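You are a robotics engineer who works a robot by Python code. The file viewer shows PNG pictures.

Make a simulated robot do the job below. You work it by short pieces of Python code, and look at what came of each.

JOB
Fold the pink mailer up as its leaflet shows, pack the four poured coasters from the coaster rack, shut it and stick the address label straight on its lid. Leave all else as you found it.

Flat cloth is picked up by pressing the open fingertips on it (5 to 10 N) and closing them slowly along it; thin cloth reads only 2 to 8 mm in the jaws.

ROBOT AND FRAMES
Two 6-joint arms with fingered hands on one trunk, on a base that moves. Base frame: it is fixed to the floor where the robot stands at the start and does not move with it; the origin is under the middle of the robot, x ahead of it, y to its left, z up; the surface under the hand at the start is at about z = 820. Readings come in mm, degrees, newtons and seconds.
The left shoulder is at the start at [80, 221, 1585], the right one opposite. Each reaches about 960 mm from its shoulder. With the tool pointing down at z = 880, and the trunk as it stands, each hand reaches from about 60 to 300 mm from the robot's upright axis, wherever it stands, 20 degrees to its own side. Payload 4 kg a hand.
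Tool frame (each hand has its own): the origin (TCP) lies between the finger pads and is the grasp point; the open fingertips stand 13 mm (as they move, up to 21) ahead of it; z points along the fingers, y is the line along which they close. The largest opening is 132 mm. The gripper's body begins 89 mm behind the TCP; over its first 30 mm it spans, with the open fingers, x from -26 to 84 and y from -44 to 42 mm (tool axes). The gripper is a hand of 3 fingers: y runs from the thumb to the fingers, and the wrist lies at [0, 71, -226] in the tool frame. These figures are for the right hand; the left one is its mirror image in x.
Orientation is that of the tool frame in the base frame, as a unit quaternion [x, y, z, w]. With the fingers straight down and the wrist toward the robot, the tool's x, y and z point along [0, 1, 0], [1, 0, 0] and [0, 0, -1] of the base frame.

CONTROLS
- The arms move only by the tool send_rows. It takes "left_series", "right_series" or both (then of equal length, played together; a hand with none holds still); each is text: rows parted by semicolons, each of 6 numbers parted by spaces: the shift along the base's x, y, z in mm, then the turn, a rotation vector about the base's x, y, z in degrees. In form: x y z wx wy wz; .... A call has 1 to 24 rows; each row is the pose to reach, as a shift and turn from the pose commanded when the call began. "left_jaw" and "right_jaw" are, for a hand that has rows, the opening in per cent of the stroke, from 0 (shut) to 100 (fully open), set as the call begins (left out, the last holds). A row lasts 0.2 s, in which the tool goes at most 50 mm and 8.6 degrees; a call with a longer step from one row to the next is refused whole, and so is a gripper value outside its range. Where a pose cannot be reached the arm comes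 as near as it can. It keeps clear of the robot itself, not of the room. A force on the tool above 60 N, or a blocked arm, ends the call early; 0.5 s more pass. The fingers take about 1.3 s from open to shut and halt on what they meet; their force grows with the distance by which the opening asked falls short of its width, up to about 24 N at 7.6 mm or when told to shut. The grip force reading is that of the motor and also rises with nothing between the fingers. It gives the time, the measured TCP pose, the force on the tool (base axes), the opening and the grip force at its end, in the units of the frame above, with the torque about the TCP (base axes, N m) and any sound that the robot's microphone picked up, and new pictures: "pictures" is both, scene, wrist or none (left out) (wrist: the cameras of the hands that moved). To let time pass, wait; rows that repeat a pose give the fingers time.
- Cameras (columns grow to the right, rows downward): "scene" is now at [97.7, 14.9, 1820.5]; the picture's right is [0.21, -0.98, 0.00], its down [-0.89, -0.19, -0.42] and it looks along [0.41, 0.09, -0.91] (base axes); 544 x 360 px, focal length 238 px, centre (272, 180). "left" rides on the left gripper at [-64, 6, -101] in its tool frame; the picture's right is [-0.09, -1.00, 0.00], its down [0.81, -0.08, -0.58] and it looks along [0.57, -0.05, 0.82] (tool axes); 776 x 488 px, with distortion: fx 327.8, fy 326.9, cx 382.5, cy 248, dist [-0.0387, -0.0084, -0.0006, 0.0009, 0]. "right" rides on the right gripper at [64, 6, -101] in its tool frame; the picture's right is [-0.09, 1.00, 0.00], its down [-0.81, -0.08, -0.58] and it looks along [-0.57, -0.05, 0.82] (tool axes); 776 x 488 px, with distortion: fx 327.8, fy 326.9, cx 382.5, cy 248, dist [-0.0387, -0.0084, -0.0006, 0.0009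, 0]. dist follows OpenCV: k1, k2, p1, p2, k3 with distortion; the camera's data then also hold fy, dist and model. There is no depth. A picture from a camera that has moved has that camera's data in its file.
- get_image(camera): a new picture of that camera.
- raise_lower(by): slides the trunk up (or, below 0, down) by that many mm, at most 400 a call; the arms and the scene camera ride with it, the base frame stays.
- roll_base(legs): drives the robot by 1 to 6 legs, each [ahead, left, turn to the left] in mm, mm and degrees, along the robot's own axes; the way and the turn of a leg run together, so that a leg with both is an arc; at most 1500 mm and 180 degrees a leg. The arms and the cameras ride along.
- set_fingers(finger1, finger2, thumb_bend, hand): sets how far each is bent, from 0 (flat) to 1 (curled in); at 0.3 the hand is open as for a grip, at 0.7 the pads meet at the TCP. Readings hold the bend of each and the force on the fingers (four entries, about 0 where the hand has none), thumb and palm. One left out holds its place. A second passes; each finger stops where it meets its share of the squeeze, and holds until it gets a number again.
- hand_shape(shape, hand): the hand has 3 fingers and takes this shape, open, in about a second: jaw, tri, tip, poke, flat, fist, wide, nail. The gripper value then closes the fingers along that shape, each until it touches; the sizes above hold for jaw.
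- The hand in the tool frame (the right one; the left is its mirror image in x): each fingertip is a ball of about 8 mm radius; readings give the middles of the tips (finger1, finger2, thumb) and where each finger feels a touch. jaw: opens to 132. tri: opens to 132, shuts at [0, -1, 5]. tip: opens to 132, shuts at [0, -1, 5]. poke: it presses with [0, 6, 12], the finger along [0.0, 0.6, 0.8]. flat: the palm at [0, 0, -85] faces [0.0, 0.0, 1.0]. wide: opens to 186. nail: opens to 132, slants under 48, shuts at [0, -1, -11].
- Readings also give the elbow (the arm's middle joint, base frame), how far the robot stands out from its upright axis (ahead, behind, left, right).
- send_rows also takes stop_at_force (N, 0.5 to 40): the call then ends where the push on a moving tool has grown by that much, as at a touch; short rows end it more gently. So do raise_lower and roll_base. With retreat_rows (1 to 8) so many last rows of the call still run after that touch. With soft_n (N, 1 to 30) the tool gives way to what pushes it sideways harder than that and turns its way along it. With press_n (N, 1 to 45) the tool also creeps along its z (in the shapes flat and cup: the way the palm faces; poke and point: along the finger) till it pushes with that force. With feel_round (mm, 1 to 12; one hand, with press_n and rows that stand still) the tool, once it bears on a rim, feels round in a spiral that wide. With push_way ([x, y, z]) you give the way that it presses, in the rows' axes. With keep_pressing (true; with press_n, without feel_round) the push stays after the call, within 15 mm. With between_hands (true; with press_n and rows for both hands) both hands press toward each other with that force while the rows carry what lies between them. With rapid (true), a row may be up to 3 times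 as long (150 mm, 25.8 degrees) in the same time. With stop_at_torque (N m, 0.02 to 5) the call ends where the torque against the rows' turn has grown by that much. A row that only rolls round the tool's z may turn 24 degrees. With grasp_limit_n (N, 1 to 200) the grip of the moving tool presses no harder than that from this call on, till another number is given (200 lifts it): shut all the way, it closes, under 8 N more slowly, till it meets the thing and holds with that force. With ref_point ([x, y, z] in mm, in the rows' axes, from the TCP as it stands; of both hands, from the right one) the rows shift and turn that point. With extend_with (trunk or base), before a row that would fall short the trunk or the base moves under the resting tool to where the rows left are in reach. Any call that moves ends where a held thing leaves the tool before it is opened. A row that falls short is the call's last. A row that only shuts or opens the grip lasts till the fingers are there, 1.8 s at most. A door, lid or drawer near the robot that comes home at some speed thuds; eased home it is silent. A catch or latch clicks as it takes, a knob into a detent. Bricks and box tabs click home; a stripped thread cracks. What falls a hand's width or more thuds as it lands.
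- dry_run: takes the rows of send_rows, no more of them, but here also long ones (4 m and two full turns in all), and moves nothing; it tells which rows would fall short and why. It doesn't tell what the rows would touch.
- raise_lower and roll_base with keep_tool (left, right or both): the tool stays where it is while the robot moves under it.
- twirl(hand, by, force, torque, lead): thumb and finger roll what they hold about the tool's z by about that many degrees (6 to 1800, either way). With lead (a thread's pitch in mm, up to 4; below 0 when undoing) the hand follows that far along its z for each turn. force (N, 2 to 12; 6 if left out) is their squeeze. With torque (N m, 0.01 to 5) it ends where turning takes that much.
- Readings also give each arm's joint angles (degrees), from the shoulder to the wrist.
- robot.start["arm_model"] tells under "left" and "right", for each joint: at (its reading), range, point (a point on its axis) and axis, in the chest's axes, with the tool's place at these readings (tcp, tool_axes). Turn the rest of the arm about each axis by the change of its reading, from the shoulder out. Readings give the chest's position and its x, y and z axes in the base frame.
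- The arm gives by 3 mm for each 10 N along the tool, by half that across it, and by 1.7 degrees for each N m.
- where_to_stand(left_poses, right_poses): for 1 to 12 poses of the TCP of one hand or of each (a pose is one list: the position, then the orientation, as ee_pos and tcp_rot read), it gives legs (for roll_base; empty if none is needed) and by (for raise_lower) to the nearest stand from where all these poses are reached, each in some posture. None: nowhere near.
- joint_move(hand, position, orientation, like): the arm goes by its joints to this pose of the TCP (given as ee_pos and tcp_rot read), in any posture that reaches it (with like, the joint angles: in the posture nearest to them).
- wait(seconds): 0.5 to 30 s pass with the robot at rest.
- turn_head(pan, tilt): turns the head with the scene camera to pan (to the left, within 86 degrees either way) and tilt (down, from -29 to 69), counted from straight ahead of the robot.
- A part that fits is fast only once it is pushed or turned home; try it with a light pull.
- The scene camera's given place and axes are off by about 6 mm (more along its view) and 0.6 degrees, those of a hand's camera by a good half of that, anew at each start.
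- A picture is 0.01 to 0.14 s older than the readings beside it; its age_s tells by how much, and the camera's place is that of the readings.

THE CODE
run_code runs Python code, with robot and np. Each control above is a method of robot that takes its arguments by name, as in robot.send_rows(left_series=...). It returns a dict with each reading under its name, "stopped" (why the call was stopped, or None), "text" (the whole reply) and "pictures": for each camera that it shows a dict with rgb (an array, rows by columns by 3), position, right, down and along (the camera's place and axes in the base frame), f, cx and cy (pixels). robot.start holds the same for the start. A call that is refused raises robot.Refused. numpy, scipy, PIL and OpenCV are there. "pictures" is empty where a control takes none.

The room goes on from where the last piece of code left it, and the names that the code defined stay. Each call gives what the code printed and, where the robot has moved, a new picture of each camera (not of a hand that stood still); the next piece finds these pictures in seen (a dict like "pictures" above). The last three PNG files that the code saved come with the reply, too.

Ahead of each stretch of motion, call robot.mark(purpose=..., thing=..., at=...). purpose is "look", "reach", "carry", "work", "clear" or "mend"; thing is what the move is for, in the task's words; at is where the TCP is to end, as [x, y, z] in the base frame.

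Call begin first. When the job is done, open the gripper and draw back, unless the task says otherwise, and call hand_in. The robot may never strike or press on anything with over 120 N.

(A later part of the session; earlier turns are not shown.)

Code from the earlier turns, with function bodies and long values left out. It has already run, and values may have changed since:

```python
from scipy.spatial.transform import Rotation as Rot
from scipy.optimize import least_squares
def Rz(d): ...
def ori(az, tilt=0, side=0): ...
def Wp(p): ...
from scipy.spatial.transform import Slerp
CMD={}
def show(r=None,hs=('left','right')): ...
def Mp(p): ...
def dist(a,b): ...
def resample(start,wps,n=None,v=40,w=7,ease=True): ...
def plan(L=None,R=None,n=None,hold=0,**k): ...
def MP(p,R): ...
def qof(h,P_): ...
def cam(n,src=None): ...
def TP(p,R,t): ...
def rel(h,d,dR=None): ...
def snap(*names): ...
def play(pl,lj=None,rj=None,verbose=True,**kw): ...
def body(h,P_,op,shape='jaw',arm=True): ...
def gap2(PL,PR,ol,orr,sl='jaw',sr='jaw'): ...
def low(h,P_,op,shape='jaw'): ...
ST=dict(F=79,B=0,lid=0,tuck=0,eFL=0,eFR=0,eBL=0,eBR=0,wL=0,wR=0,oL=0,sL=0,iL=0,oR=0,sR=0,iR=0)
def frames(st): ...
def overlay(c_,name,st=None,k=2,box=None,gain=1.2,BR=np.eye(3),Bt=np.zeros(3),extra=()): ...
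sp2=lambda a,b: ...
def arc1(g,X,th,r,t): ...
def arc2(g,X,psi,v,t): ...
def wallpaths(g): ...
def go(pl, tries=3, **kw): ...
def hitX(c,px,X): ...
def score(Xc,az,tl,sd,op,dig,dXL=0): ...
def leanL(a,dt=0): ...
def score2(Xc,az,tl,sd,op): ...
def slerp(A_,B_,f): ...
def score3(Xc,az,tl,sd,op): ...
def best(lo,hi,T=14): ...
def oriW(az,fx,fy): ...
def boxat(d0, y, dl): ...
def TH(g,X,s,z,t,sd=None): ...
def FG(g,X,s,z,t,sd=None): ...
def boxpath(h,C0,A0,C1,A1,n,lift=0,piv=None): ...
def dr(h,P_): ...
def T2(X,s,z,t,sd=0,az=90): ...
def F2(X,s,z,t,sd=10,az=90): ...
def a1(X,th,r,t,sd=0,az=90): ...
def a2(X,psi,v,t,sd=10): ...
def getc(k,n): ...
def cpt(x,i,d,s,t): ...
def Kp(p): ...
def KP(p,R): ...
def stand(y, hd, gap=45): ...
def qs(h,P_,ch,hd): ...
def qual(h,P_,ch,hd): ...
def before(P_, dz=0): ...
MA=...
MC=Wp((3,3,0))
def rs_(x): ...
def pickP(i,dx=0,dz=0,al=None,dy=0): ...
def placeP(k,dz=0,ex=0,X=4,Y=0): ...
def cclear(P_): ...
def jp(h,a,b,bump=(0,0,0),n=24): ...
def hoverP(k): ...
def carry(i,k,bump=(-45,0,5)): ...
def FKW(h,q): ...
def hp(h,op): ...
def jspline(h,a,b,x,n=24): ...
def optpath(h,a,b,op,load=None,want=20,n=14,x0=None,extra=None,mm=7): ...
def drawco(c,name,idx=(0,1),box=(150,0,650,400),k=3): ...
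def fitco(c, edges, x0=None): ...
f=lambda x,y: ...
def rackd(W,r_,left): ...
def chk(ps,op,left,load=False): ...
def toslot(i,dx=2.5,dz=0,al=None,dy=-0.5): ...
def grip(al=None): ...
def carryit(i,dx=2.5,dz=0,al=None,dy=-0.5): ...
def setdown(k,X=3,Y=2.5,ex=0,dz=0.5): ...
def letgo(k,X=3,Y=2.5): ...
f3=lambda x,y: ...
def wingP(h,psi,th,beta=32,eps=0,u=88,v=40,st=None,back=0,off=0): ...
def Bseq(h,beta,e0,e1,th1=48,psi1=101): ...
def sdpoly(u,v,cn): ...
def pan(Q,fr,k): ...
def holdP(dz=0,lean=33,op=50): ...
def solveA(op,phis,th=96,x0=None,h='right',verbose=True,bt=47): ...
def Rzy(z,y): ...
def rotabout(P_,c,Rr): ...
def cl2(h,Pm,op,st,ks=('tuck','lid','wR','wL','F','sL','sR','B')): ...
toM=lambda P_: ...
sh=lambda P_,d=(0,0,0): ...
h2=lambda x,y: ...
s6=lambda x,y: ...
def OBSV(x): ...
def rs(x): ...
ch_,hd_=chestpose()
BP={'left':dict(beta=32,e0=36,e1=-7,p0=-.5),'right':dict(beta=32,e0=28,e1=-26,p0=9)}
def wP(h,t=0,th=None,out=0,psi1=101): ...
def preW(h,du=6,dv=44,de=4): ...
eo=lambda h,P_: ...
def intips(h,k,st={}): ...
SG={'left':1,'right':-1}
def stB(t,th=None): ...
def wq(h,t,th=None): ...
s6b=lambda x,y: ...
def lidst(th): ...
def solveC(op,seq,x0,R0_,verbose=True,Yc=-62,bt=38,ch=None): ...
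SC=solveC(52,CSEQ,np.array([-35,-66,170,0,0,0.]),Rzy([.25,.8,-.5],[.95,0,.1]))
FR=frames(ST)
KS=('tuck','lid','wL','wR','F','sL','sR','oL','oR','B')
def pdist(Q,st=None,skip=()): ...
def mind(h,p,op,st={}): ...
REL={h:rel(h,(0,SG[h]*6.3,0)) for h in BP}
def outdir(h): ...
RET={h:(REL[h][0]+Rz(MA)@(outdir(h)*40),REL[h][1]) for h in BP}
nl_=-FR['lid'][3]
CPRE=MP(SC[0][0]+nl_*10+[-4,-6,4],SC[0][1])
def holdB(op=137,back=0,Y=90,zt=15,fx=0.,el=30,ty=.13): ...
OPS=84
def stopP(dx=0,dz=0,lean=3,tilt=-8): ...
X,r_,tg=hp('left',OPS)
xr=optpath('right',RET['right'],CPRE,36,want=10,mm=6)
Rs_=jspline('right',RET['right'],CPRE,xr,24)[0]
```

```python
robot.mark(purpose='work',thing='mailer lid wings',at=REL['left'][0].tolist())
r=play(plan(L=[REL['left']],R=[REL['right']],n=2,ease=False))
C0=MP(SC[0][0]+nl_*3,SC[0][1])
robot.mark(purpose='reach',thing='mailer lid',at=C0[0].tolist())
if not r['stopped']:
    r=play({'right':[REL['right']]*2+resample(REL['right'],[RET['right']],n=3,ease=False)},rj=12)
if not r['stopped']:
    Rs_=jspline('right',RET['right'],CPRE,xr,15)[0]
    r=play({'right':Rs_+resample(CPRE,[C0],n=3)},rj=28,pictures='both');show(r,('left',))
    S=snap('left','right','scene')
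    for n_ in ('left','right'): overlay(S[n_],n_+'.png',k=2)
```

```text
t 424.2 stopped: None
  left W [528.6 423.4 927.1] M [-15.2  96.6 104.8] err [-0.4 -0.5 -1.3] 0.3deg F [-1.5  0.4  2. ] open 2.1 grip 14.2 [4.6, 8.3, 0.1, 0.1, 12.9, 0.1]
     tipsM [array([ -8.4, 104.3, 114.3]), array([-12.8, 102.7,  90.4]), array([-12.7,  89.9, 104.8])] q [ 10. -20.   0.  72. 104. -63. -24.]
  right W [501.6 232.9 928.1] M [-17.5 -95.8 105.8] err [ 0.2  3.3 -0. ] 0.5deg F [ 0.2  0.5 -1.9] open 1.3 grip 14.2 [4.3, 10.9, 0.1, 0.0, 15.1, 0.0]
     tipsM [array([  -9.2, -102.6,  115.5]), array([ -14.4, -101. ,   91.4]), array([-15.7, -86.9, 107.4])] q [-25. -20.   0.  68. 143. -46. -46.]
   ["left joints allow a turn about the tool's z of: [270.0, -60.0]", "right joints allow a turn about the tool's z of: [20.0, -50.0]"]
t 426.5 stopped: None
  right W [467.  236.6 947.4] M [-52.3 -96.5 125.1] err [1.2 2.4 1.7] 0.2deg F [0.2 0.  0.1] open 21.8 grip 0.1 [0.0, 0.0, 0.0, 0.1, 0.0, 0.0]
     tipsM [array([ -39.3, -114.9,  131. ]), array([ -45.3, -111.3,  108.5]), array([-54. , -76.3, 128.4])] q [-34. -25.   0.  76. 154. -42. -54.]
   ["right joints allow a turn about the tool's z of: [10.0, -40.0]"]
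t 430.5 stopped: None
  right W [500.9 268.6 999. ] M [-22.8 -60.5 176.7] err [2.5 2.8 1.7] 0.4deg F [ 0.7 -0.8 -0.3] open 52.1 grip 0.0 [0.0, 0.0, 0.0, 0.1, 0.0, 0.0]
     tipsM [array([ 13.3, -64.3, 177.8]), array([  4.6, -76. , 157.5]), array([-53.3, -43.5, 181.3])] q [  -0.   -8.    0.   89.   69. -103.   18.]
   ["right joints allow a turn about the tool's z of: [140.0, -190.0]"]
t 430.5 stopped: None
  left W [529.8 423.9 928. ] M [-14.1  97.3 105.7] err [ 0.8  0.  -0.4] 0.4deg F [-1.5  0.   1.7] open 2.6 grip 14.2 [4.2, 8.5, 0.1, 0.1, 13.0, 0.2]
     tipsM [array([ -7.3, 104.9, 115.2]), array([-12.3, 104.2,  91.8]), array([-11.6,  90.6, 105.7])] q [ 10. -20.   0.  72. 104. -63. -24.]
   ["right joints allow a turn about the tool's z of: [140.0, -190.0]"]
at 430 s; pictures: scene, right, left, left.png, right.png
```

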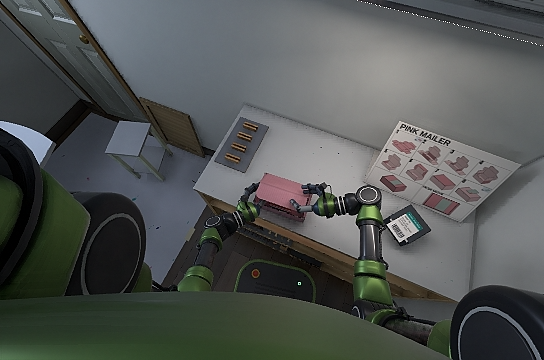

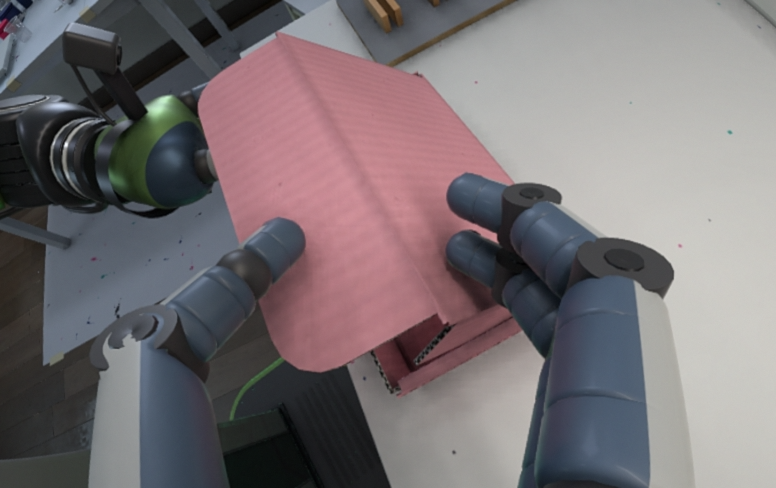

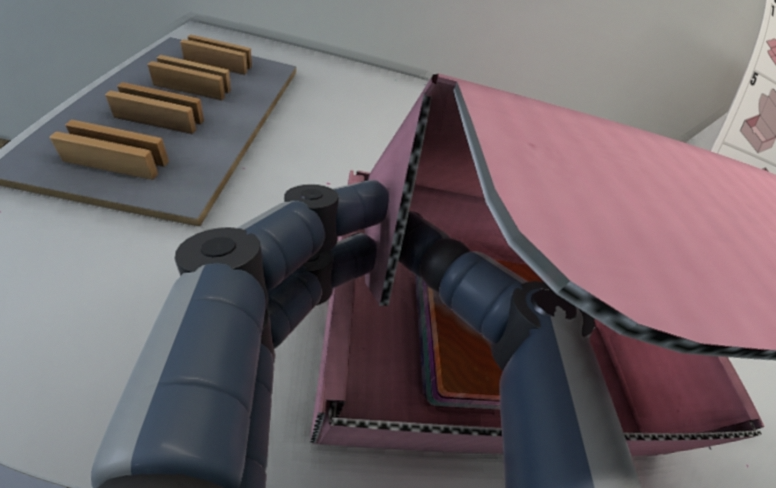

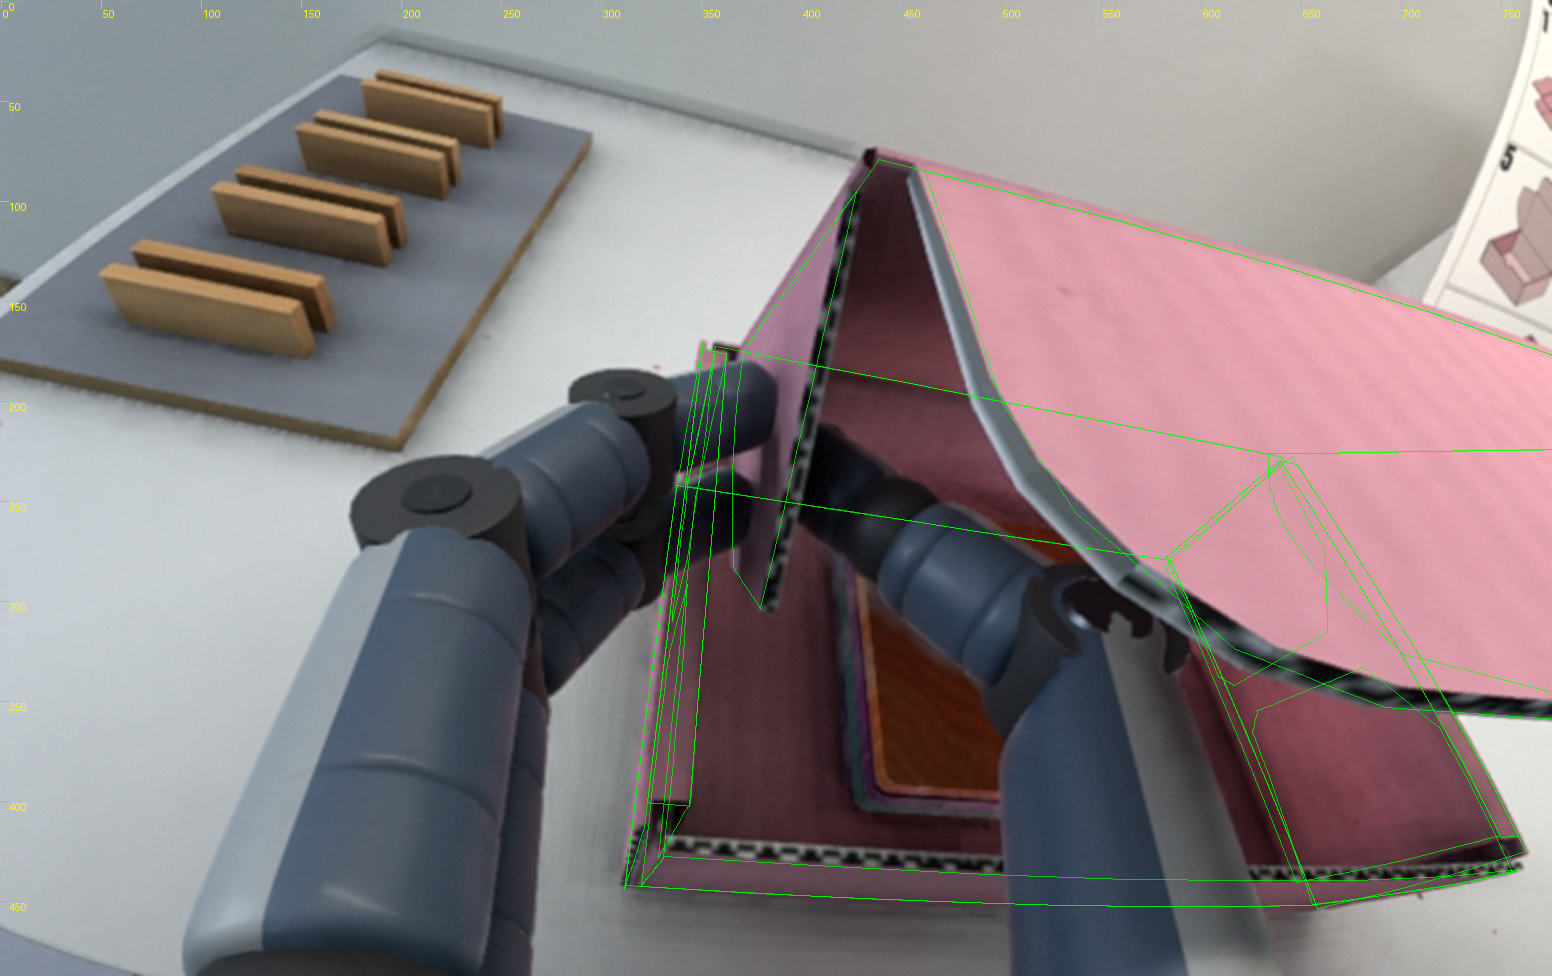

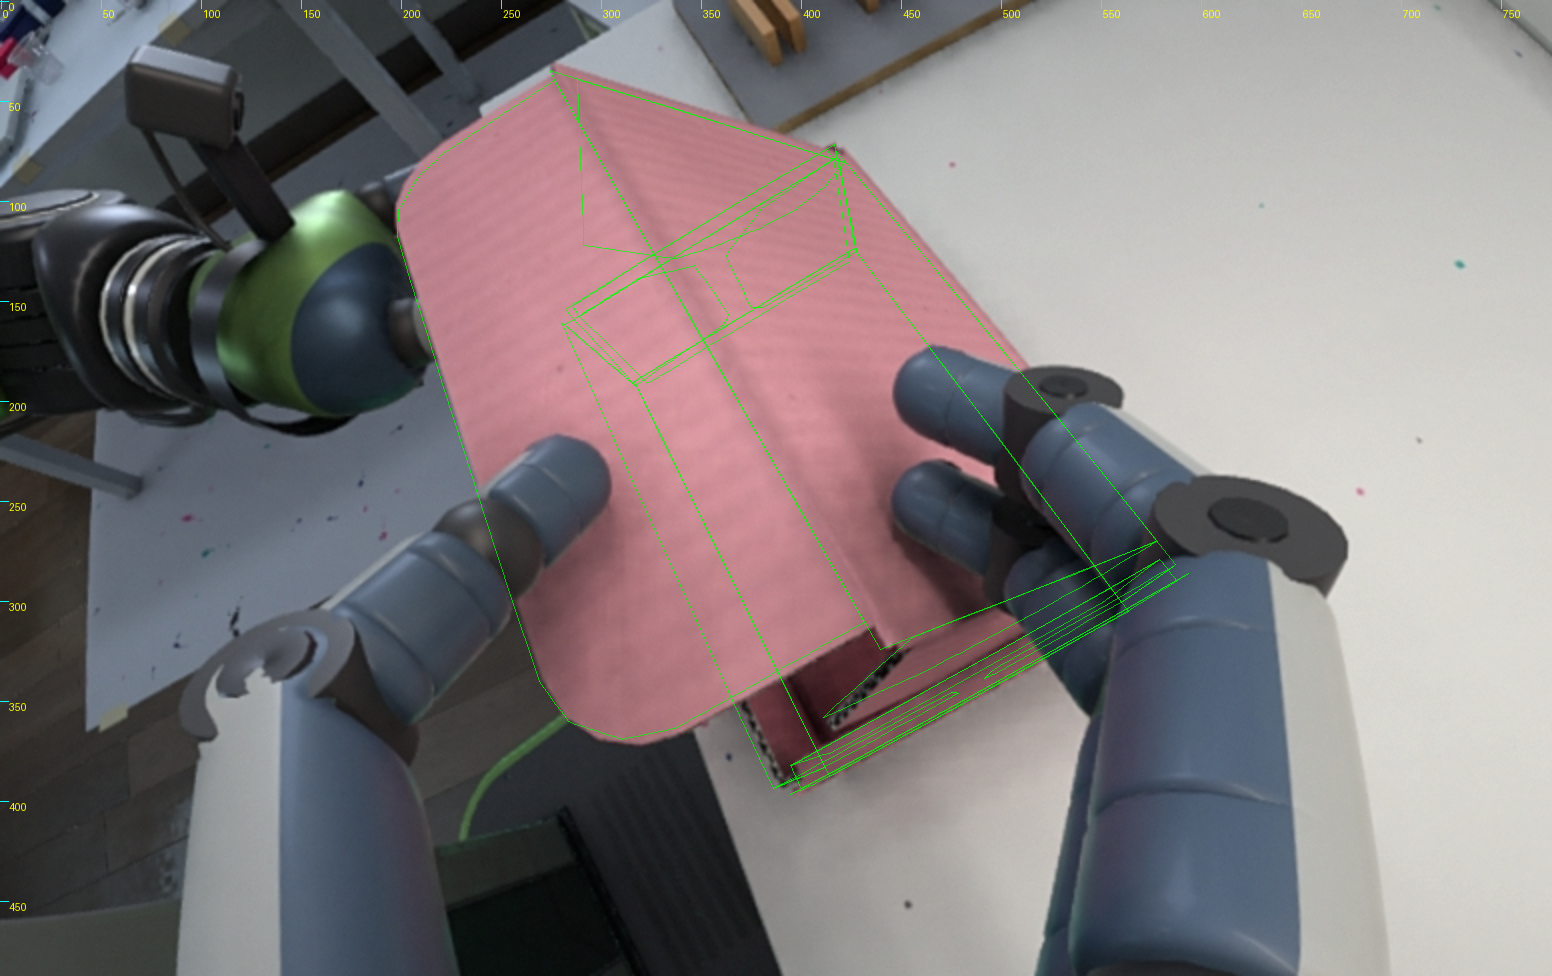

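```python
ST['F']=86.5;ST['lid']=41;FR=frames(ST)
STP=stopP(dx=1.0,lean=-1,tilt=-3);SPRE=stopP(dx=14,dz=34,lean=2,tilt=-6)
WR_,rR_,_=body('right',CMD['right'],52,'wide')
ex_=lambda W,r_:max(0,30-(np.linalg.norm(W[:,None]-WR_[None],axis=2)-r_[:,None]-rR_[None]).min())*.6
xl=optpath('left',RET['left'],SPRE,50,want=14,mm=7,extra=ex_,n=18)
Ls=jspline('left',RET['left'],SPRE,xl,24)[0]
print([mind('left',p,22) for p in Ls[:6]],[mind('left',p,OPS) for p in Ls],[int(qual('left',p,ch_,hd_)) for p in Ls]);print(np.array([Mp(p[0]) for p in Ls[::3]]),max(dist(a,b)[1] for a,b in zip(Ls,Ls[1:])),[gap2(p,CMD['right'],OPS,52)[0] for p in Ls[::2]])
print(cl2('left',toM(STP),OPS,{},ks=KS),qual('left',STP,ch_,hd_),qof('left',STP),qof('left',RET['left']))
```

```text
[(5.9, 'wL', 'f_dist'), (5.2, 'wL', 'f_dist'), (5.1, 'wL', 'f_dist'), (5.3, 'wL', 'f_dist'), (5.2, 'wL', 'f_dist'), (4.5, 'wL', 'f_dist')] ['', (24.0, 'oL', 'f_dist'), (22.2, 'oL', 'f_dist'), (21.8, 'oL', 'f_dist'), (22.1, 'oL', 'f_dist'), (20.6, 'tuck', 't_mid'), (17.1, 'tuck', 't_mid'), (14.7, 'tuck', 't_mid'), (13.5, 'tuck', 't_mid'), (12.5, 'tuck', 't_mid'), (11.8, 'tuck', 't_mid'), (11.1, 'tuck', 't_mid'), (10.7, 'tuck', 't_mid'), (9.8, 'tuck', 't_mid'), (12.3, 'tuck', 't_dist'), (16.2, 'tuck', 't_dist'), (19.6, 'tuck', 't_dist'), (13.9, 'lid', 't_dist'), (3.9, 'lid', 't_dist'), (4.8, 'lid', 't_dist'), (13.1, 'lid', 't_dist'), (19.4, 'lid', 't_dist'), (20.7, 'lid', 'f_dist'), (18.0, 'B', 'f_dist')] [-2, 3, 8, 13, 13, 10, 9, 7, 6, 6, 6, 6, 7, 6, 5, 6, 9, 12, 15, 18, 19, 19, 19, 19]
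[[-41.2  96.5 111.4]
 [-22.   98.6 104.1]
 [-15.5  98.3 114.7]
 [-23.4 100.8 118.7]
 [-33.1 128.4 130.7]
 [-26.5 165.2 160.8]
 [ 13.5 161.7 161. ]
 [ 74.6  88.4 117.1]] 7.784708632645276 [94, 100, 101, 99, 99, 108, 125, 142, 148, 137, 113, 71]
{'lid': (0.6, 't_dist'), 'B': (0.6, 't_dist')} 19.0 [-12.1  21.8   0.   49.8  44.2 -78.8  76.4] [ 26.7 -19.1   0.   75.6  84.6 -87.3 -18.1]
at 430 s; pictures: none, as the robot has not moved
```

```python
Ra=RET['left'][1];Rb=SPRE[1]
wps=[(Wp([-57,135,130]),slerp(Ra,Rb,.06)),(Wp([-42,166,138]),slerp(Ra,Rb,.25)),(Wp([0,172,142]),slerp(Ra,Rb,.5)),(Wp([52,148,134]),slerp(Ra,Rb,.75)),(Wp([85,90,114]),slerp(Ra,Rb,.93)),(Wp([92,35,96]),Rb),stopP(dx=12,dz=18,lean=0,tilt=-4),stopP(dx=5,dz=2,lean=-1,tilt=-3)]
from scipy.interpolate import CubicSpline
def smooth(start,wps,n,ease=True,v=40,w=7):
    pts=[start]+list(wps);c=np.r_[0,np.cumsum([max(dist(a,b)[0]/v,dist(a,b)[1]/w,1e-3) for a,b in zip(pts[:-1],pts[1:])])]
    cs=CubicSpline(c,[p for p,R in pts],bc_type='natural');sl=Slerp(c,Rot.from_matrix([R for p,R in pts]))
    t=np.arange(1,n+1)/n
    if ease:t=.55*t+.45*(1-np.cos(np.pi*t))/2
    return [(cs(x),sl(min(x,c[-1])).as_matrix()) for x in t*c[-1]]
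Ls=smooth(RET['left'],wps,21)
print([mind('left',p,22) for p in Ls[:9]],[mind('left',p,OPS) for p in Ls[8:]],[int(qual('left',p,ch_,hd_)) for p in Ls]);print(np.array([Mp(p[0]) for p in Ls[::2]]),np.array([dist(a,b) for a,b in zip([RET['left']]+Ls,Ls)]).max(0),[gap2(p,CMD['right'],OPS,52)[0] for p in Ls[::2]])
```

```text
[(12.1, 'wL', 't_dist'), (18.8, 'wL', 't_dist'), '', '', '', '', '', '', ''] [(15.5, 'wL', 't_dist'), (13.4, 'lid', 't_dist'), (14.1, 'lid', 't_dist'), (15.3, 'lid', 't_dist'), (20.6, 'lid', 't_dist'), '', '', '', (18.7, 'oL', 'f_dist'), (15.7, 'B', 'f_dist'), (14.5, 'B', 'f_dist'), (11.7, 'B', 'f_dist'), (4.9, 'B', 't_dist')] [-12, -15, -17, -17, -14, -11, -6, -1, 4, 9, 14, 18, 19, 19, 19, 19, 19, 19, 19, 19, 19]
[[-52.8 112.4 125.6]
 [-57.3 143.6 131.8]
 [-48.7 162.1 136.6]
 [-29.9 170.1 139.9]
 [ -5.5 172.3 141.9]
 [ 23.4 167.4 140.9]
 [ 54.9 144.9 132.9]
 [ 81.4 101.5 117.7]
 [ 89.4  56.1 103.4]
 [ 95.8  14.5  86.3]
 [ 88.3   6.   60.4]] [27.   5.4] [103, 130, 145, 151, 153, 153, 145, 110, 80, 68, 62]
at 430 s; pictures: none, as the robot has not moved
```

```python
def fixori(h,P_,op,want=10,cl=14):
    X,r_,tg=hp(h,op)
    def rs(x):
        R=Rot.from_rotvec(np.radians(x[:3])).as_matrix()@P_[1];p=P_[0]+x[3:];Q=(p+X@R.T-MC)@Rz(MA)
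        D=np.min(list(pdist(Q).values()),axis=0)-r_
        return np.r_[max(0,want-qual(h,(p,R),ch_,hd_))*2,max(0,cl-D.min())*2,x[:3]*.15,x[3:]*.15]
    x=least_squares(rs,np.zeros(6),max_nfev=50).x;return (P_[0]+x[3:],Rot.from_rotvec(np.radians(x[:3])).as_matrix()@P_[1]),x
Ra0=REL['left'][1]
for a in (0,-4,-7,-10,-14):
    P_=(RET['left'][0],Rz(a)@Ra0);print(a,qual('left',P_,ch_,hd_),qof('left',P_))
RET['left']=(RET['left'][0],Rz(-6)@Ra0);Ra=RET['left'][1]
wps=[(Wp([-57,135,130]),slerp(Ra,Rb,.06)),(Wp([-42,166,138]),slerp(Ra,Rb,.25)),(Wp([0,172,142]),slerp(Ra,Rb,.5)),(Wp([52,148,134]),slerp(Ra,Rb,.75)),(Wp([85,90,114]),slerp(Ra,Rb,.93)),(Wp([92,35,96]),Rb),stopP(dx=12,dz=18,lean=0,tilt=-4),stopP(dx=5,dz=2,lean=-1,tilt=-3)]
for i in range(4):
    wps[i],x=fixori('left',wps[i],22 if i<2 else OPS);print(x)
Ls=smooth(RET['left'],wps,21)
print([mind('left',p,22) for p in Ls[:9]],[mind('left',p,OPS) for p in Ls[8:]],[int(qual('left',p,ch_,hd_)) for p in Ls]);print(np.array([qof('left',p) for p in Ls[::3]]),np.array([dist(a,b) for a,b in zip([RET['left']]+Ls,Ls)]).max(0),[gap2(p,CMD['right'],OPS,52)[0] for p in Ls[::2]])
```

```text
0 -2.0209649424397007 [ 14.9 -25.    0.   79.1 100.3 -66.2 -21.4]
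-4 -6.54178957859774 [ 19.5 -23.6   0.   78.3  94.7 -73.1 -19.7]
-7 -8.418452176245786 [ 22.2 -22.3   0.   77.6  91.2 -77.7 -18.9]
-10 -9.208475063478314 [ 24.4 -21.    0.   76.8  88.2 -82.  -18.4]
-14 -8.88898387110714 [ 26.7 -19.1   0.   75.6  84.6 -87.3 -18.1]
[-10.3  -8.7 -15.9   7.1  -0.2  -5. ]
[ -7.1   7.3 -17.    6.7   0.7  -2.7]
[-1.3  5.2 -4.7  1.9  0.2 -0.4]
[0. 0. 0. 0. 0. 0.]
[(10.5, 'wL', 't_dist'), (8.5, 'wL', 't_dist'), (10.8, 'wL', 't_dist'), (17.0, 'wL', 't_dist'), (23.8, 'wL', 't_dist'), '', '', '', ''] [(24.5, 'tuck', 't_dist'), (25.0, 'wL', 't_dist'), (20.5, 'wL', 't_dist'), (16.8, 'lid', 't_dist'), (13.0, 'lid', 't_dist'), (16.7, 'lid', 't_dist'), '', '', '', (17.9, 'lid', 'f_dist'), (15.1, 'B', 'f_dist'), (12.7, 'B', 'f_dist'), (4.9, 'B', 't_dist')] [-10, -9, -5, 1, 4, 2, 1, 2, 5, 4, 5, 9, 14, 19, 19, 19, 19, 19, 19, 19, 19]
[[  26.4  -20.4    0.    75.1   89.2  -83.7  -19.6]
 [  37.4   -8.8    0.    60.4   80.7 -105.5  -24.2]
 [  38.6   -8.5    0.    71.7   72.6 -108.7   -4.9]
 [  32.8   -8.1    0.    85.    65.2 -106.1   20.5]
 [  18.6   -4.     0.    91.1   54.8  -95.2   47.6]
 [   2.4   10.9    0.    74.6   47.   -91.2   68.9]
 [  -8.8   19.4    0.    58.7   45.7  -84.4   76.8]] [32.3  7. ] [93, 112, 131, 144, 153, 157, 153, 132, 93, 69, 62]
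at 430 s; pictures: none, as the robot has not moved
```

```python
RET['left']=(RET['left'][0],Rz(12)@Ra0);Ra=RET['left'][1];print(qual('left',RET['left'],ch_,hd_),[mind('left',p,22) for p in resample(REL['left'],[RET['left']],n=4)])
wps=[(Wp([-55,135,132]),Rz(14)@slerp(Ra,Rb,.12)),(Wp([-38,163,140]),Rz(18)@slerp(Ra,Rb,.32)),(Wp([3,168,142]),Rz(12)@slerp(Ra,Rb,.55)),(Wp([54,146,134]),Rz(5)@slerp(Ra,Rb,.77)),(Wp([86,90,114]),slerp(Ra,Rb,.93)),(Wp([92,35,96]),Rb),stopP(dx=12,dz=18,lean=0,tilt=-4),stopP(dx=5,dz=2,lean=-1,tilt=-3)]
for i in range(4):
    wps[i],x=fixori('left',wps[i],22 if i<2 else OPS);print(x)
Ls=smooth(RET['left'],wps,20)
print([mind('left',p,22) for p in Ls[:9]],[mind('left',p,OPS) for p in Ls[6:]],[int(qual('left',p,ch_,hd_)) for p in Ls]);print(np.array([qof('left',p) for p in Ls[::3]]),np.array([dist(a,b) for a,b in zip([RET['left']]+Ls,Ls)]).max(0),[gap2(p,CMD['right'],OPS,52)[0] for p in Ls[::2]])
```

```text
26.947464244994123 [(8.5, 'wL', 'f_dist'), (8.5, 'wL', 'f_dist'), (8.6, 'wL', 'f_dist'), (10.4, 'wL', 'f_dist')]
[ 6.4 -4.7 -2.8 -2.4  1.2 -6.7]
[-5.2  2.5  6.6  1.6  6.6  5.3]
[ 1.3  4.   3.9  2.9 -0.1  1.7]
[0. 0. 0. 0. 0. 0.]
[(2.1, 'wL', 't_dist'), (7.0, 'wL', 't_dist'), (12.2, 'tuck', 't_mid'), (5.4, 'tuck', 't_mid'), (1.5, 'tuck', 't_mid'), (4.0, 'tuck', 't_mid'), (11.9, 'tuck', 't_mid'), (15.9, 'tuck', 't_mid'), (12.7, 'lid', 't_mid')] [(7.6, 'tuck', 't_mid'), (7.5, 'lid', 't_mid'), (6.7, 'lid', 't_mid'), (10.4, 'lid', 't_mid'), (17.6, 'lid', 't_dist'), (20.9, 'lid', 't_dist'), (24.0, 'lid', 't_dist'), '', '', '', (18.6, 'oL', 'f_dist'), (15.2, 'B', 'f_dist'), (12.9, 'B', 'f_dist'), (4.9, 'B', 't_dist')] [26, 27, 26, 17, 12, 9, 9, 7, 6, 8, 11, 14, 17, 19, 19, 19, 19, 19, 19, 19]
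[[ -5.3 -28.8   0.   82.3 129.  -39.3 -36.3]
 [  0.2 -32.    0.   91.7 114.1 -30.1 -17.3]
 [  5.1 -30.7   0.  103.8  72.7 -31.4  40.5]
 [  9.6 -19.1   0.  105.   48.9 -59.9  65.2]
 [  9.   -2.2   0.   92.   47.5 -83.3  67.9]
 [ -1.4  13.8   0.   70.   45.8 -89.3  73.2]
 [-11.3  21.6   0.   53.4  44.9 -81.2  77.3]] [30.2  7.3] [81, 103, 119, 131, 137, 144, 144, 115, 79, 68]
at 430 s; pictures: none, as the robot has not moved
```

```python
def optway(h,start,wps,free,opf,n=16,cl=12,want=6,nf=14,clf=None,extra=None):
    def mk(x):
        w=list(wps)
        for j,i in enumerate(free): w[i]=(wps[i][0]+x[6*j+3:6*j+6],Rot.from_rotvec(np.radians(x[6*j:6*j+3])).as_matrix()@wps[i][1])
        return w
    def rs(x):
        ps=smooth(start,mk(x),n,ease=False);o=[];pv=start
        for k,(p,R) in enumerate(ps):
            X,r_,tg=hp(h,opf(k/n));W=p+X@R.T;Q=(W-MC)@Rz(MA);D=np.min(list(pdist(Q).values()),axis=0)-r_
            c=cl if clf is None else clf((k+1)/n)
            d=dist(pv,(p,R));pv=(p,R)
            o+=[np.sqrt((np.maximum(0,c-D)**2).sum())*1.2,max(0,want-qual(h,(p,R),ch_,hd_))*1.2,d[0]*.08,d[1]*.3]
            if extra:o.append(extra(W,r_))
        return np.r_[o,x*.06]
    return mk(least_squares(rs,np.zeros(6*len(free)),max_nfev=nf,x_scale=5).x)
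w0=[(RET['left'][0]+Rz(MA)@[-3,0,-2],Rz(8)@Ra0),(Wp([-58,140,126]),Rz(22)@Ra0),(Wp([-42,176,132]),Rz(18)@slerp(Ra,Rb,.25))]+wps[2:]
wL_=optway('left',REL['left'],w0,[0,1,2,3,4],lambda t:22 if t<.45 else OPS,n=22,clf=lambda t:8 if t<.16 else (12 if t<.9 else 4))
Ls=smooth(REL['left'],wL_,26)
print([mind('left',p,22) for p in Ls[:14]],[mind('left',p,OPS) for p in Ls[12:]],[int(qual('left',p,ch_,hd_)) for p in Ls]);print(np.array([qof('left',p) for p in Ls[::3]]),np.array([Mp(p[0]) for p in Ls[::3]]),np.array([dist(a,b) for a,b in zip([REL['left']]+Ls,Ls)]).max(0),[gap2(p,CMD['right'],OPS,52)[0] for p in Ls[::2]])
```

```text
[(7.8, 'wL', 'f_dist'), (8.3, 'wL', 'f_dist'), (8.7, 'wL', 't_dist'), (6.7, 'wL', 't_dist'), (9.6, 'wL', 't_dist'), (12.0, 'tuck', 't_mid'), (11.9, 'tuck', 't_mid'), (11.6, 'tuck', 't_prox'), (12.6, 'tuck', 't_prox'), (17.0, 'tuck', 't_mid'), (12.3, 'lid', 't_mid'), (12.3, 'lid', 't_mid'), (17.5, 'lid', 't_mid'), (22.9, 'lid', 't_mid')] [(16.1, 'lid', 't_mid'), (21.3, 'lid', 't_dist'), (21.9, 'lid', 't_dist'), (24.5, 'lid', 't_dist'), '', '', '', '', '', (18.5, 'oL', 'f_dist'), (15.6, 'B', 'f_dist'), (14.5, 'B', 'f_dist'), (11.6, 'B', 'f_dist'), (4.9, 'B', 't_dist')] [8, 9, 12, 13, 11, 9, 5, 6, 8, 5, 6, 8, 11, 13, 15, 17, 19, 19, 19, 19, 19, 19, 19, 19, 19, 19]
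[[  8.4 -22.3   0.   76.1 105.5 -58.9 -22.5]
 [  3.1 -30.1   0.   86.7 109.4 -44.7 -19. ]
 [  7.2 -31.1   0.   93.8  93.9 -36.1   0.3]
 [  8.5 -27.2   0.  102.7  59.7 -40.9  41.8]
 [  8.2 -16.7   0.  103.7  46.5 -61.4  64.3]
 [  6.4  -4.    0.   93.6  45.4 -77.7  70. ]
 [  2.2   8.6   0.   78.3  45.5 -87.7  72.2]
 [ -4.9  16.3   0.   65.   45.9 -87.6  75.2]
 [-11.6  22.    0.   52.2  44.7 -80.5  77.1]] [[-26.8  96.4 111.7]
 [-56.9 110.6 123.3]
 [-53.3 158.3 122.5]
 [-26.1 180.6 136. ]
 [ 13.9 168.5 145.9]
 [ 49.7 145.5 133.8]
 [ 79.5 111.4 120.5]
 [ 89.5  53.6 102.6]
 [ 94.5   5.5  74. ]] [23.1  5.4] [78, 78, 96, 120, 135, 141, 142, 141, 131, 116, 92, 70, 67]
at 430 s; pictures: none, as the robot has not moved
```

```python
C0=MP(SC[0][0]+nl_*-1+[-1,0,-1],SC[0][1])
robot.mark(purpose='work',thing='mailer lid',at=C0[0].tolist())
r=play({'right':resample(CMD['right'],[C0],n=2,ease=False)},verbose=False)
robot.mark(purpose='reach',thing='mailer back wall',at=STP[0].tolist())
if not r['stopped']: r=play({'left':[CMD['left']]*2+Ls[:12]},lj=12);show(r,('right',))
if not r['stopped']:
    r=play({'left':Ls[12:]},lj=45,pictures='both');show(r,('right',))
S=snap('left','right','scene')
for n_ in ('left','right'): overlay(S[n_],n_+'.png',k=2)
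```

```text
t 435.5 stopped: None
  left W [553.8 499.7 967. ] M [  0.  175.5 144.7] err [-0.4  1.  -0.5] 0.2deg F [-0.9 -0.   0.3] open 22.6 grip 0.0 [0.1, 0.0, 0.1, 0.1, 0.1, 0.0]
     tipsM [array([  5.5, 197.5, 148.2]), array([-12. , 191.5, 133.9]), array([  9.1, 156.8, 142. ])] q [  9. -21.   0. 105.  49. -55.  59.]
   ["left joints allow a turn about the tool's z of: [290.0, -60.0]"]
t 435.5 stopped: None
  right W [494.6 269.8 993.9] M [-29.2 -60.1 171.6] err [0.2 3.5 0.3] 0.4deg F [ 0.4 -0.3  1.1] open 52.0 grip 0.0 [0.0, 1.6, 0.0, 0.1, 0.0, 0.1]
     tipsM [array([  7. , -63.6, 172.8]), array([ -2., -75., 153.]), array([-59.9, -43.4, 176. ])] q [  -0.   -9.    0.   89.   68. -103.   17.]
   ["left joints allow a turn about the tool's z of: [290.0, -60.0]"]
t 438.9 stopped: None
  left W [620.5 320.4 882. ] M [89.2  6.3 59.7] err [ 0.9  0.1 -0.7] 0.1deg F [-0.1 -0.4 -0.3] open 83.7 grip 0.0 [0.1, 0.0, 0.1, 0.1, 0.0, 0.0]
     tipsM [array([106.8,  52.8,  51.3]), array([82.2, 55.3, 52.1]), array([ 83.3, -44.9,  58.9])] q [-12.  21.   0.  51.  44. -79.  77.]
   ["left joints allow a turn about the tool's z of: [50.0, -80.0]"]
t 438.9 stopped: None
  right W [495.8 270.1 995.2] M [-28.  -59.6 172.9] err [1.4 3.8 1.6] 0.4deg F [ 1.  -0.3  1.1] open 51.4 grip 0.1 [0.1, 1.4, 0.1, 0.0, 0.0, 0.1]
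     tipsM [array([  8.1, -63.1, 174.1]), array([ -0.9, -72.9, 154.1]), array([-58.7, -42.9, 177.3])] q [  -0.   -9.    0.   89.   68. -103.   17.]
   ["left joints allow a turn about the tool's z of: [50.0, -80.0]"]
at 439 s; pictures: scene, right, left, left.png, right.png
```

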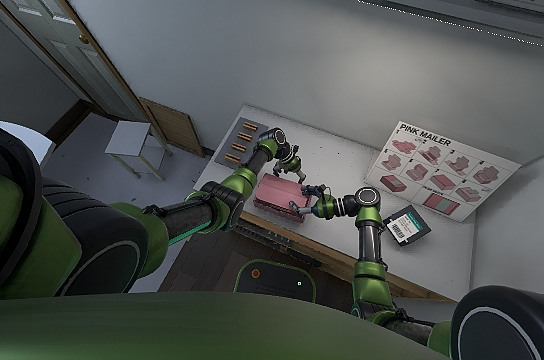

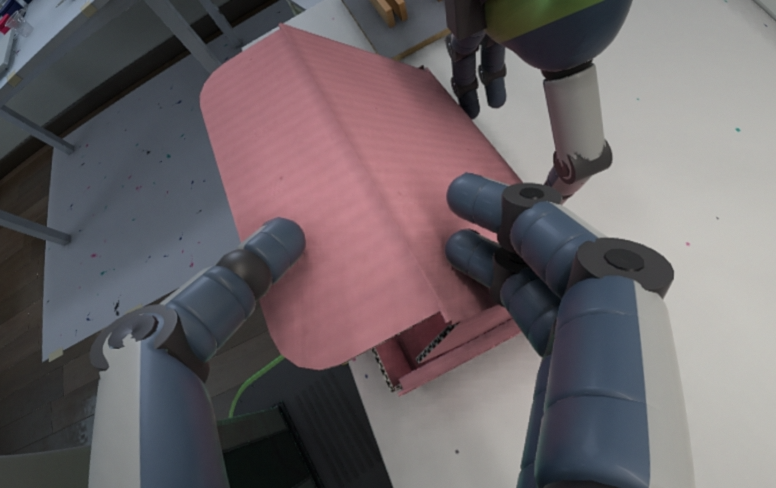

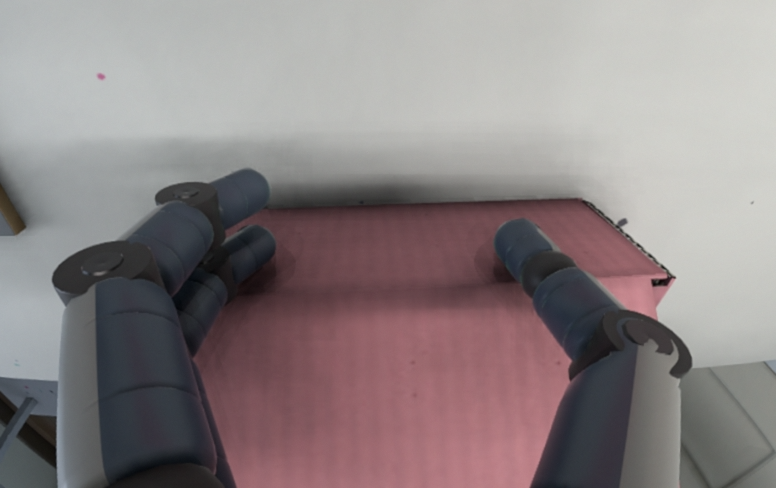

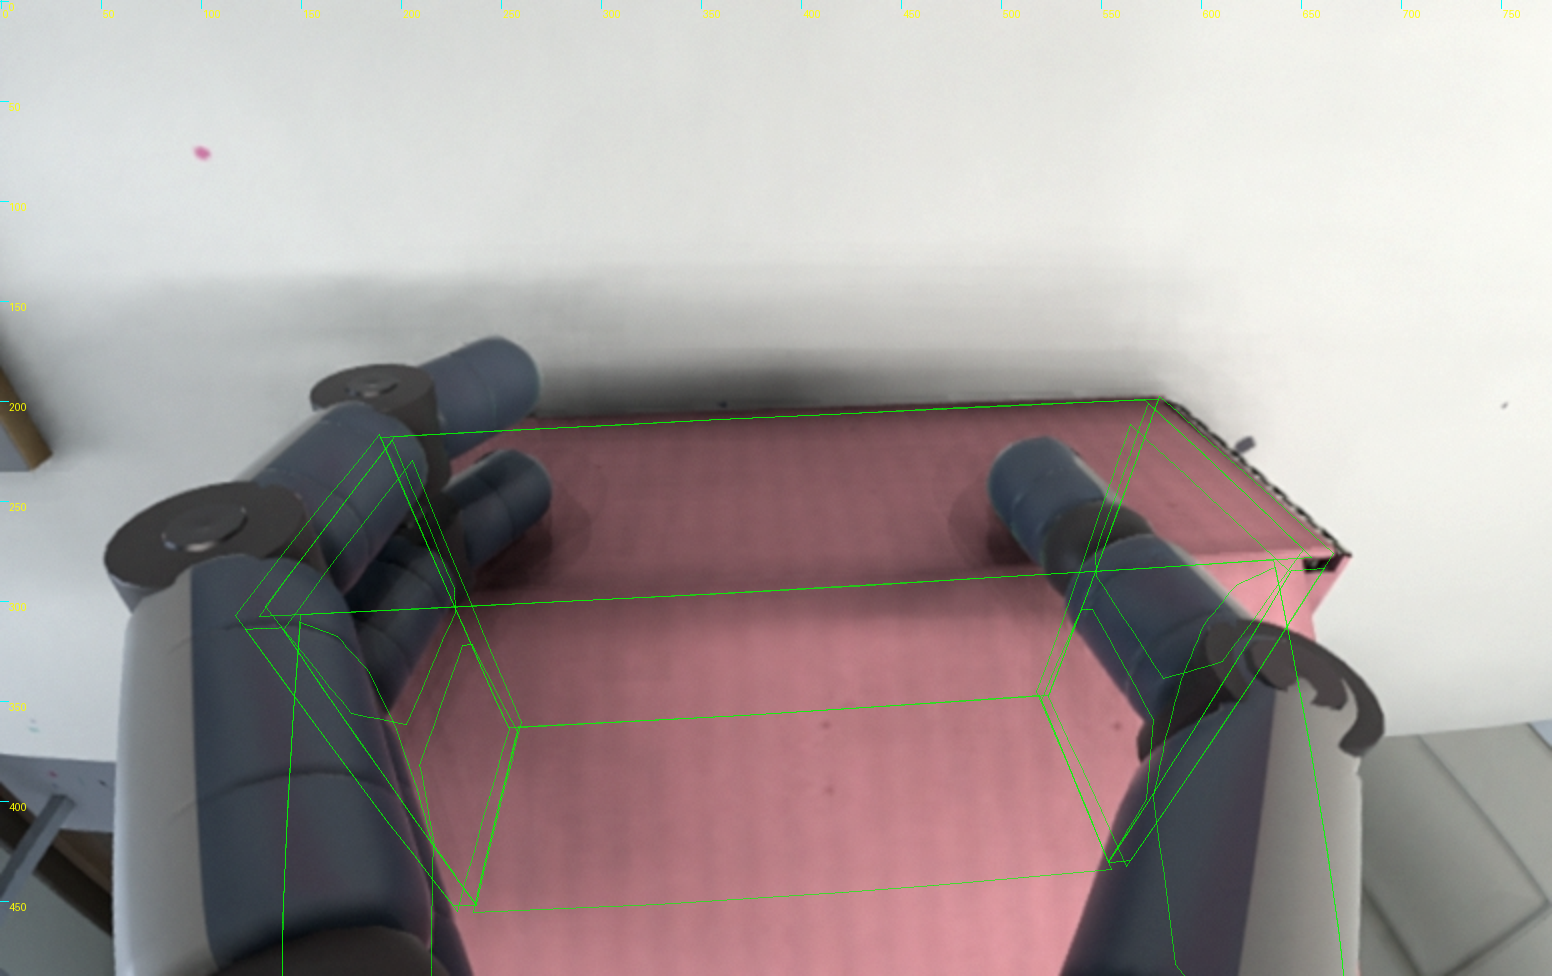

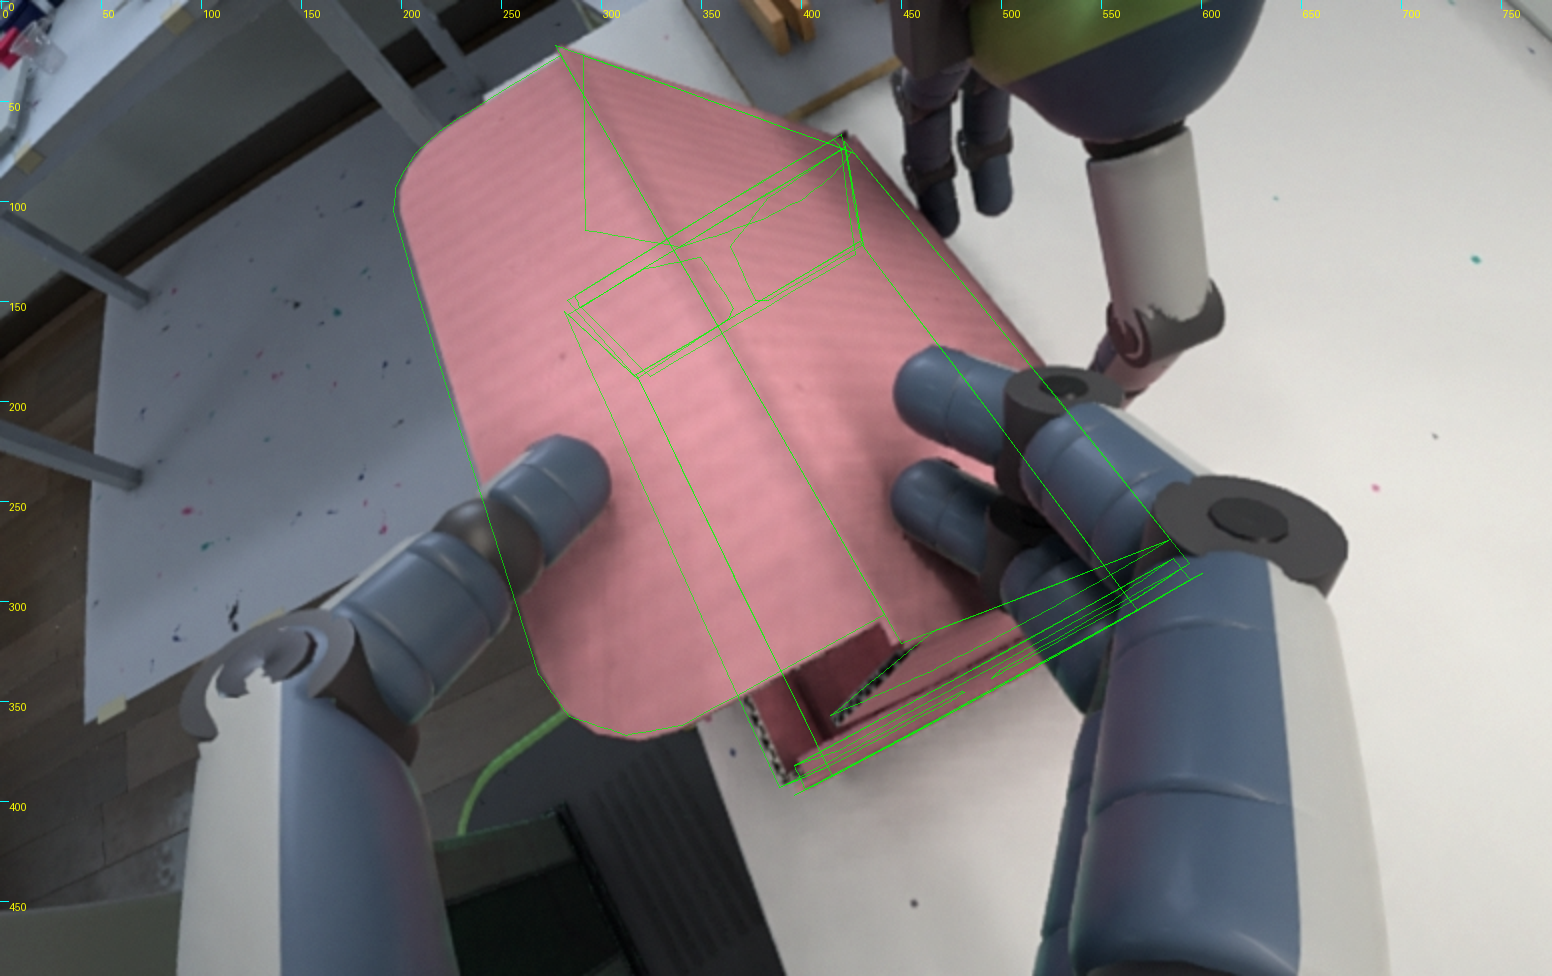

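```python
offC=np.array([0.5,-1.5,-1.])
SCw=[MP(p+offC,R) for p,R in SC]
Lst=rel('left',(-4.6,0,0))
Rp_=resample(CMD['right'],SCw[1:6],n=16,v=10,w=7)
Lp_=resample(CMD['left'],[Lst],n=2,ease=False)+[Lst]*14
robot.mark(purpose='work',thing='mailer lid',at=SCw[5][0].tolist())
r=play({'left':Lp_,'right':Rp_},pictures='both')
S={n_:cam(n_,r['pictures']) for n_ in r['pictures']}
overlay(S['right'],'right.png',k=2,st={**lidst(31),'tuck':105});overlay(S['scene'],'s.png',st={**lidst(31),'tuck':105},k=6,box=(220,120,370,250))
```

```text
t 442.7 stopped: None
  left W [615.9 321.5 884.4] M [84.5  6.8 62.1] err [0.8 0.7 1.7] 0.4deg F [ 2.3 -1.3  0.3] open 84.2 grip 0.1 [0.0, 0.0, 0.1, 0.1, 2.6, 0.0]
     tipsM [array([101.9,  53.4,  53.6]), array([77.3, 55.7, 54.4]), array([ 78.6, -44.2,  60.1])] q [-12.  20.   0.  53.  44. -80.  78.]
  right W [491.7 266.9 938. ] M [-31.7 -63.3 115.7] err [-0.9  1.9  0.5] 0.4deg F [-3.  -0.4  3.5] open 51.1 grip 0.1 [0.1, 0.1, 0.0, 0.0, 4.7, 0.0]
     tipsM [array([ -3. , -52.2, 135.1]), array([  3.9, -64.3, 115.4]), array([-64.2, -60. , 100. ])] q [ -3.  -6.   0.  81.  46. -99. -23.]
   ["left joints allow a turn about the tool's z of: [50.0, -80.0]", "right joints allow a turn about the tool's z of: [190.0, -140.0]"]
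at 443 s; pictures: scene, right, left, right.png, s.png
```

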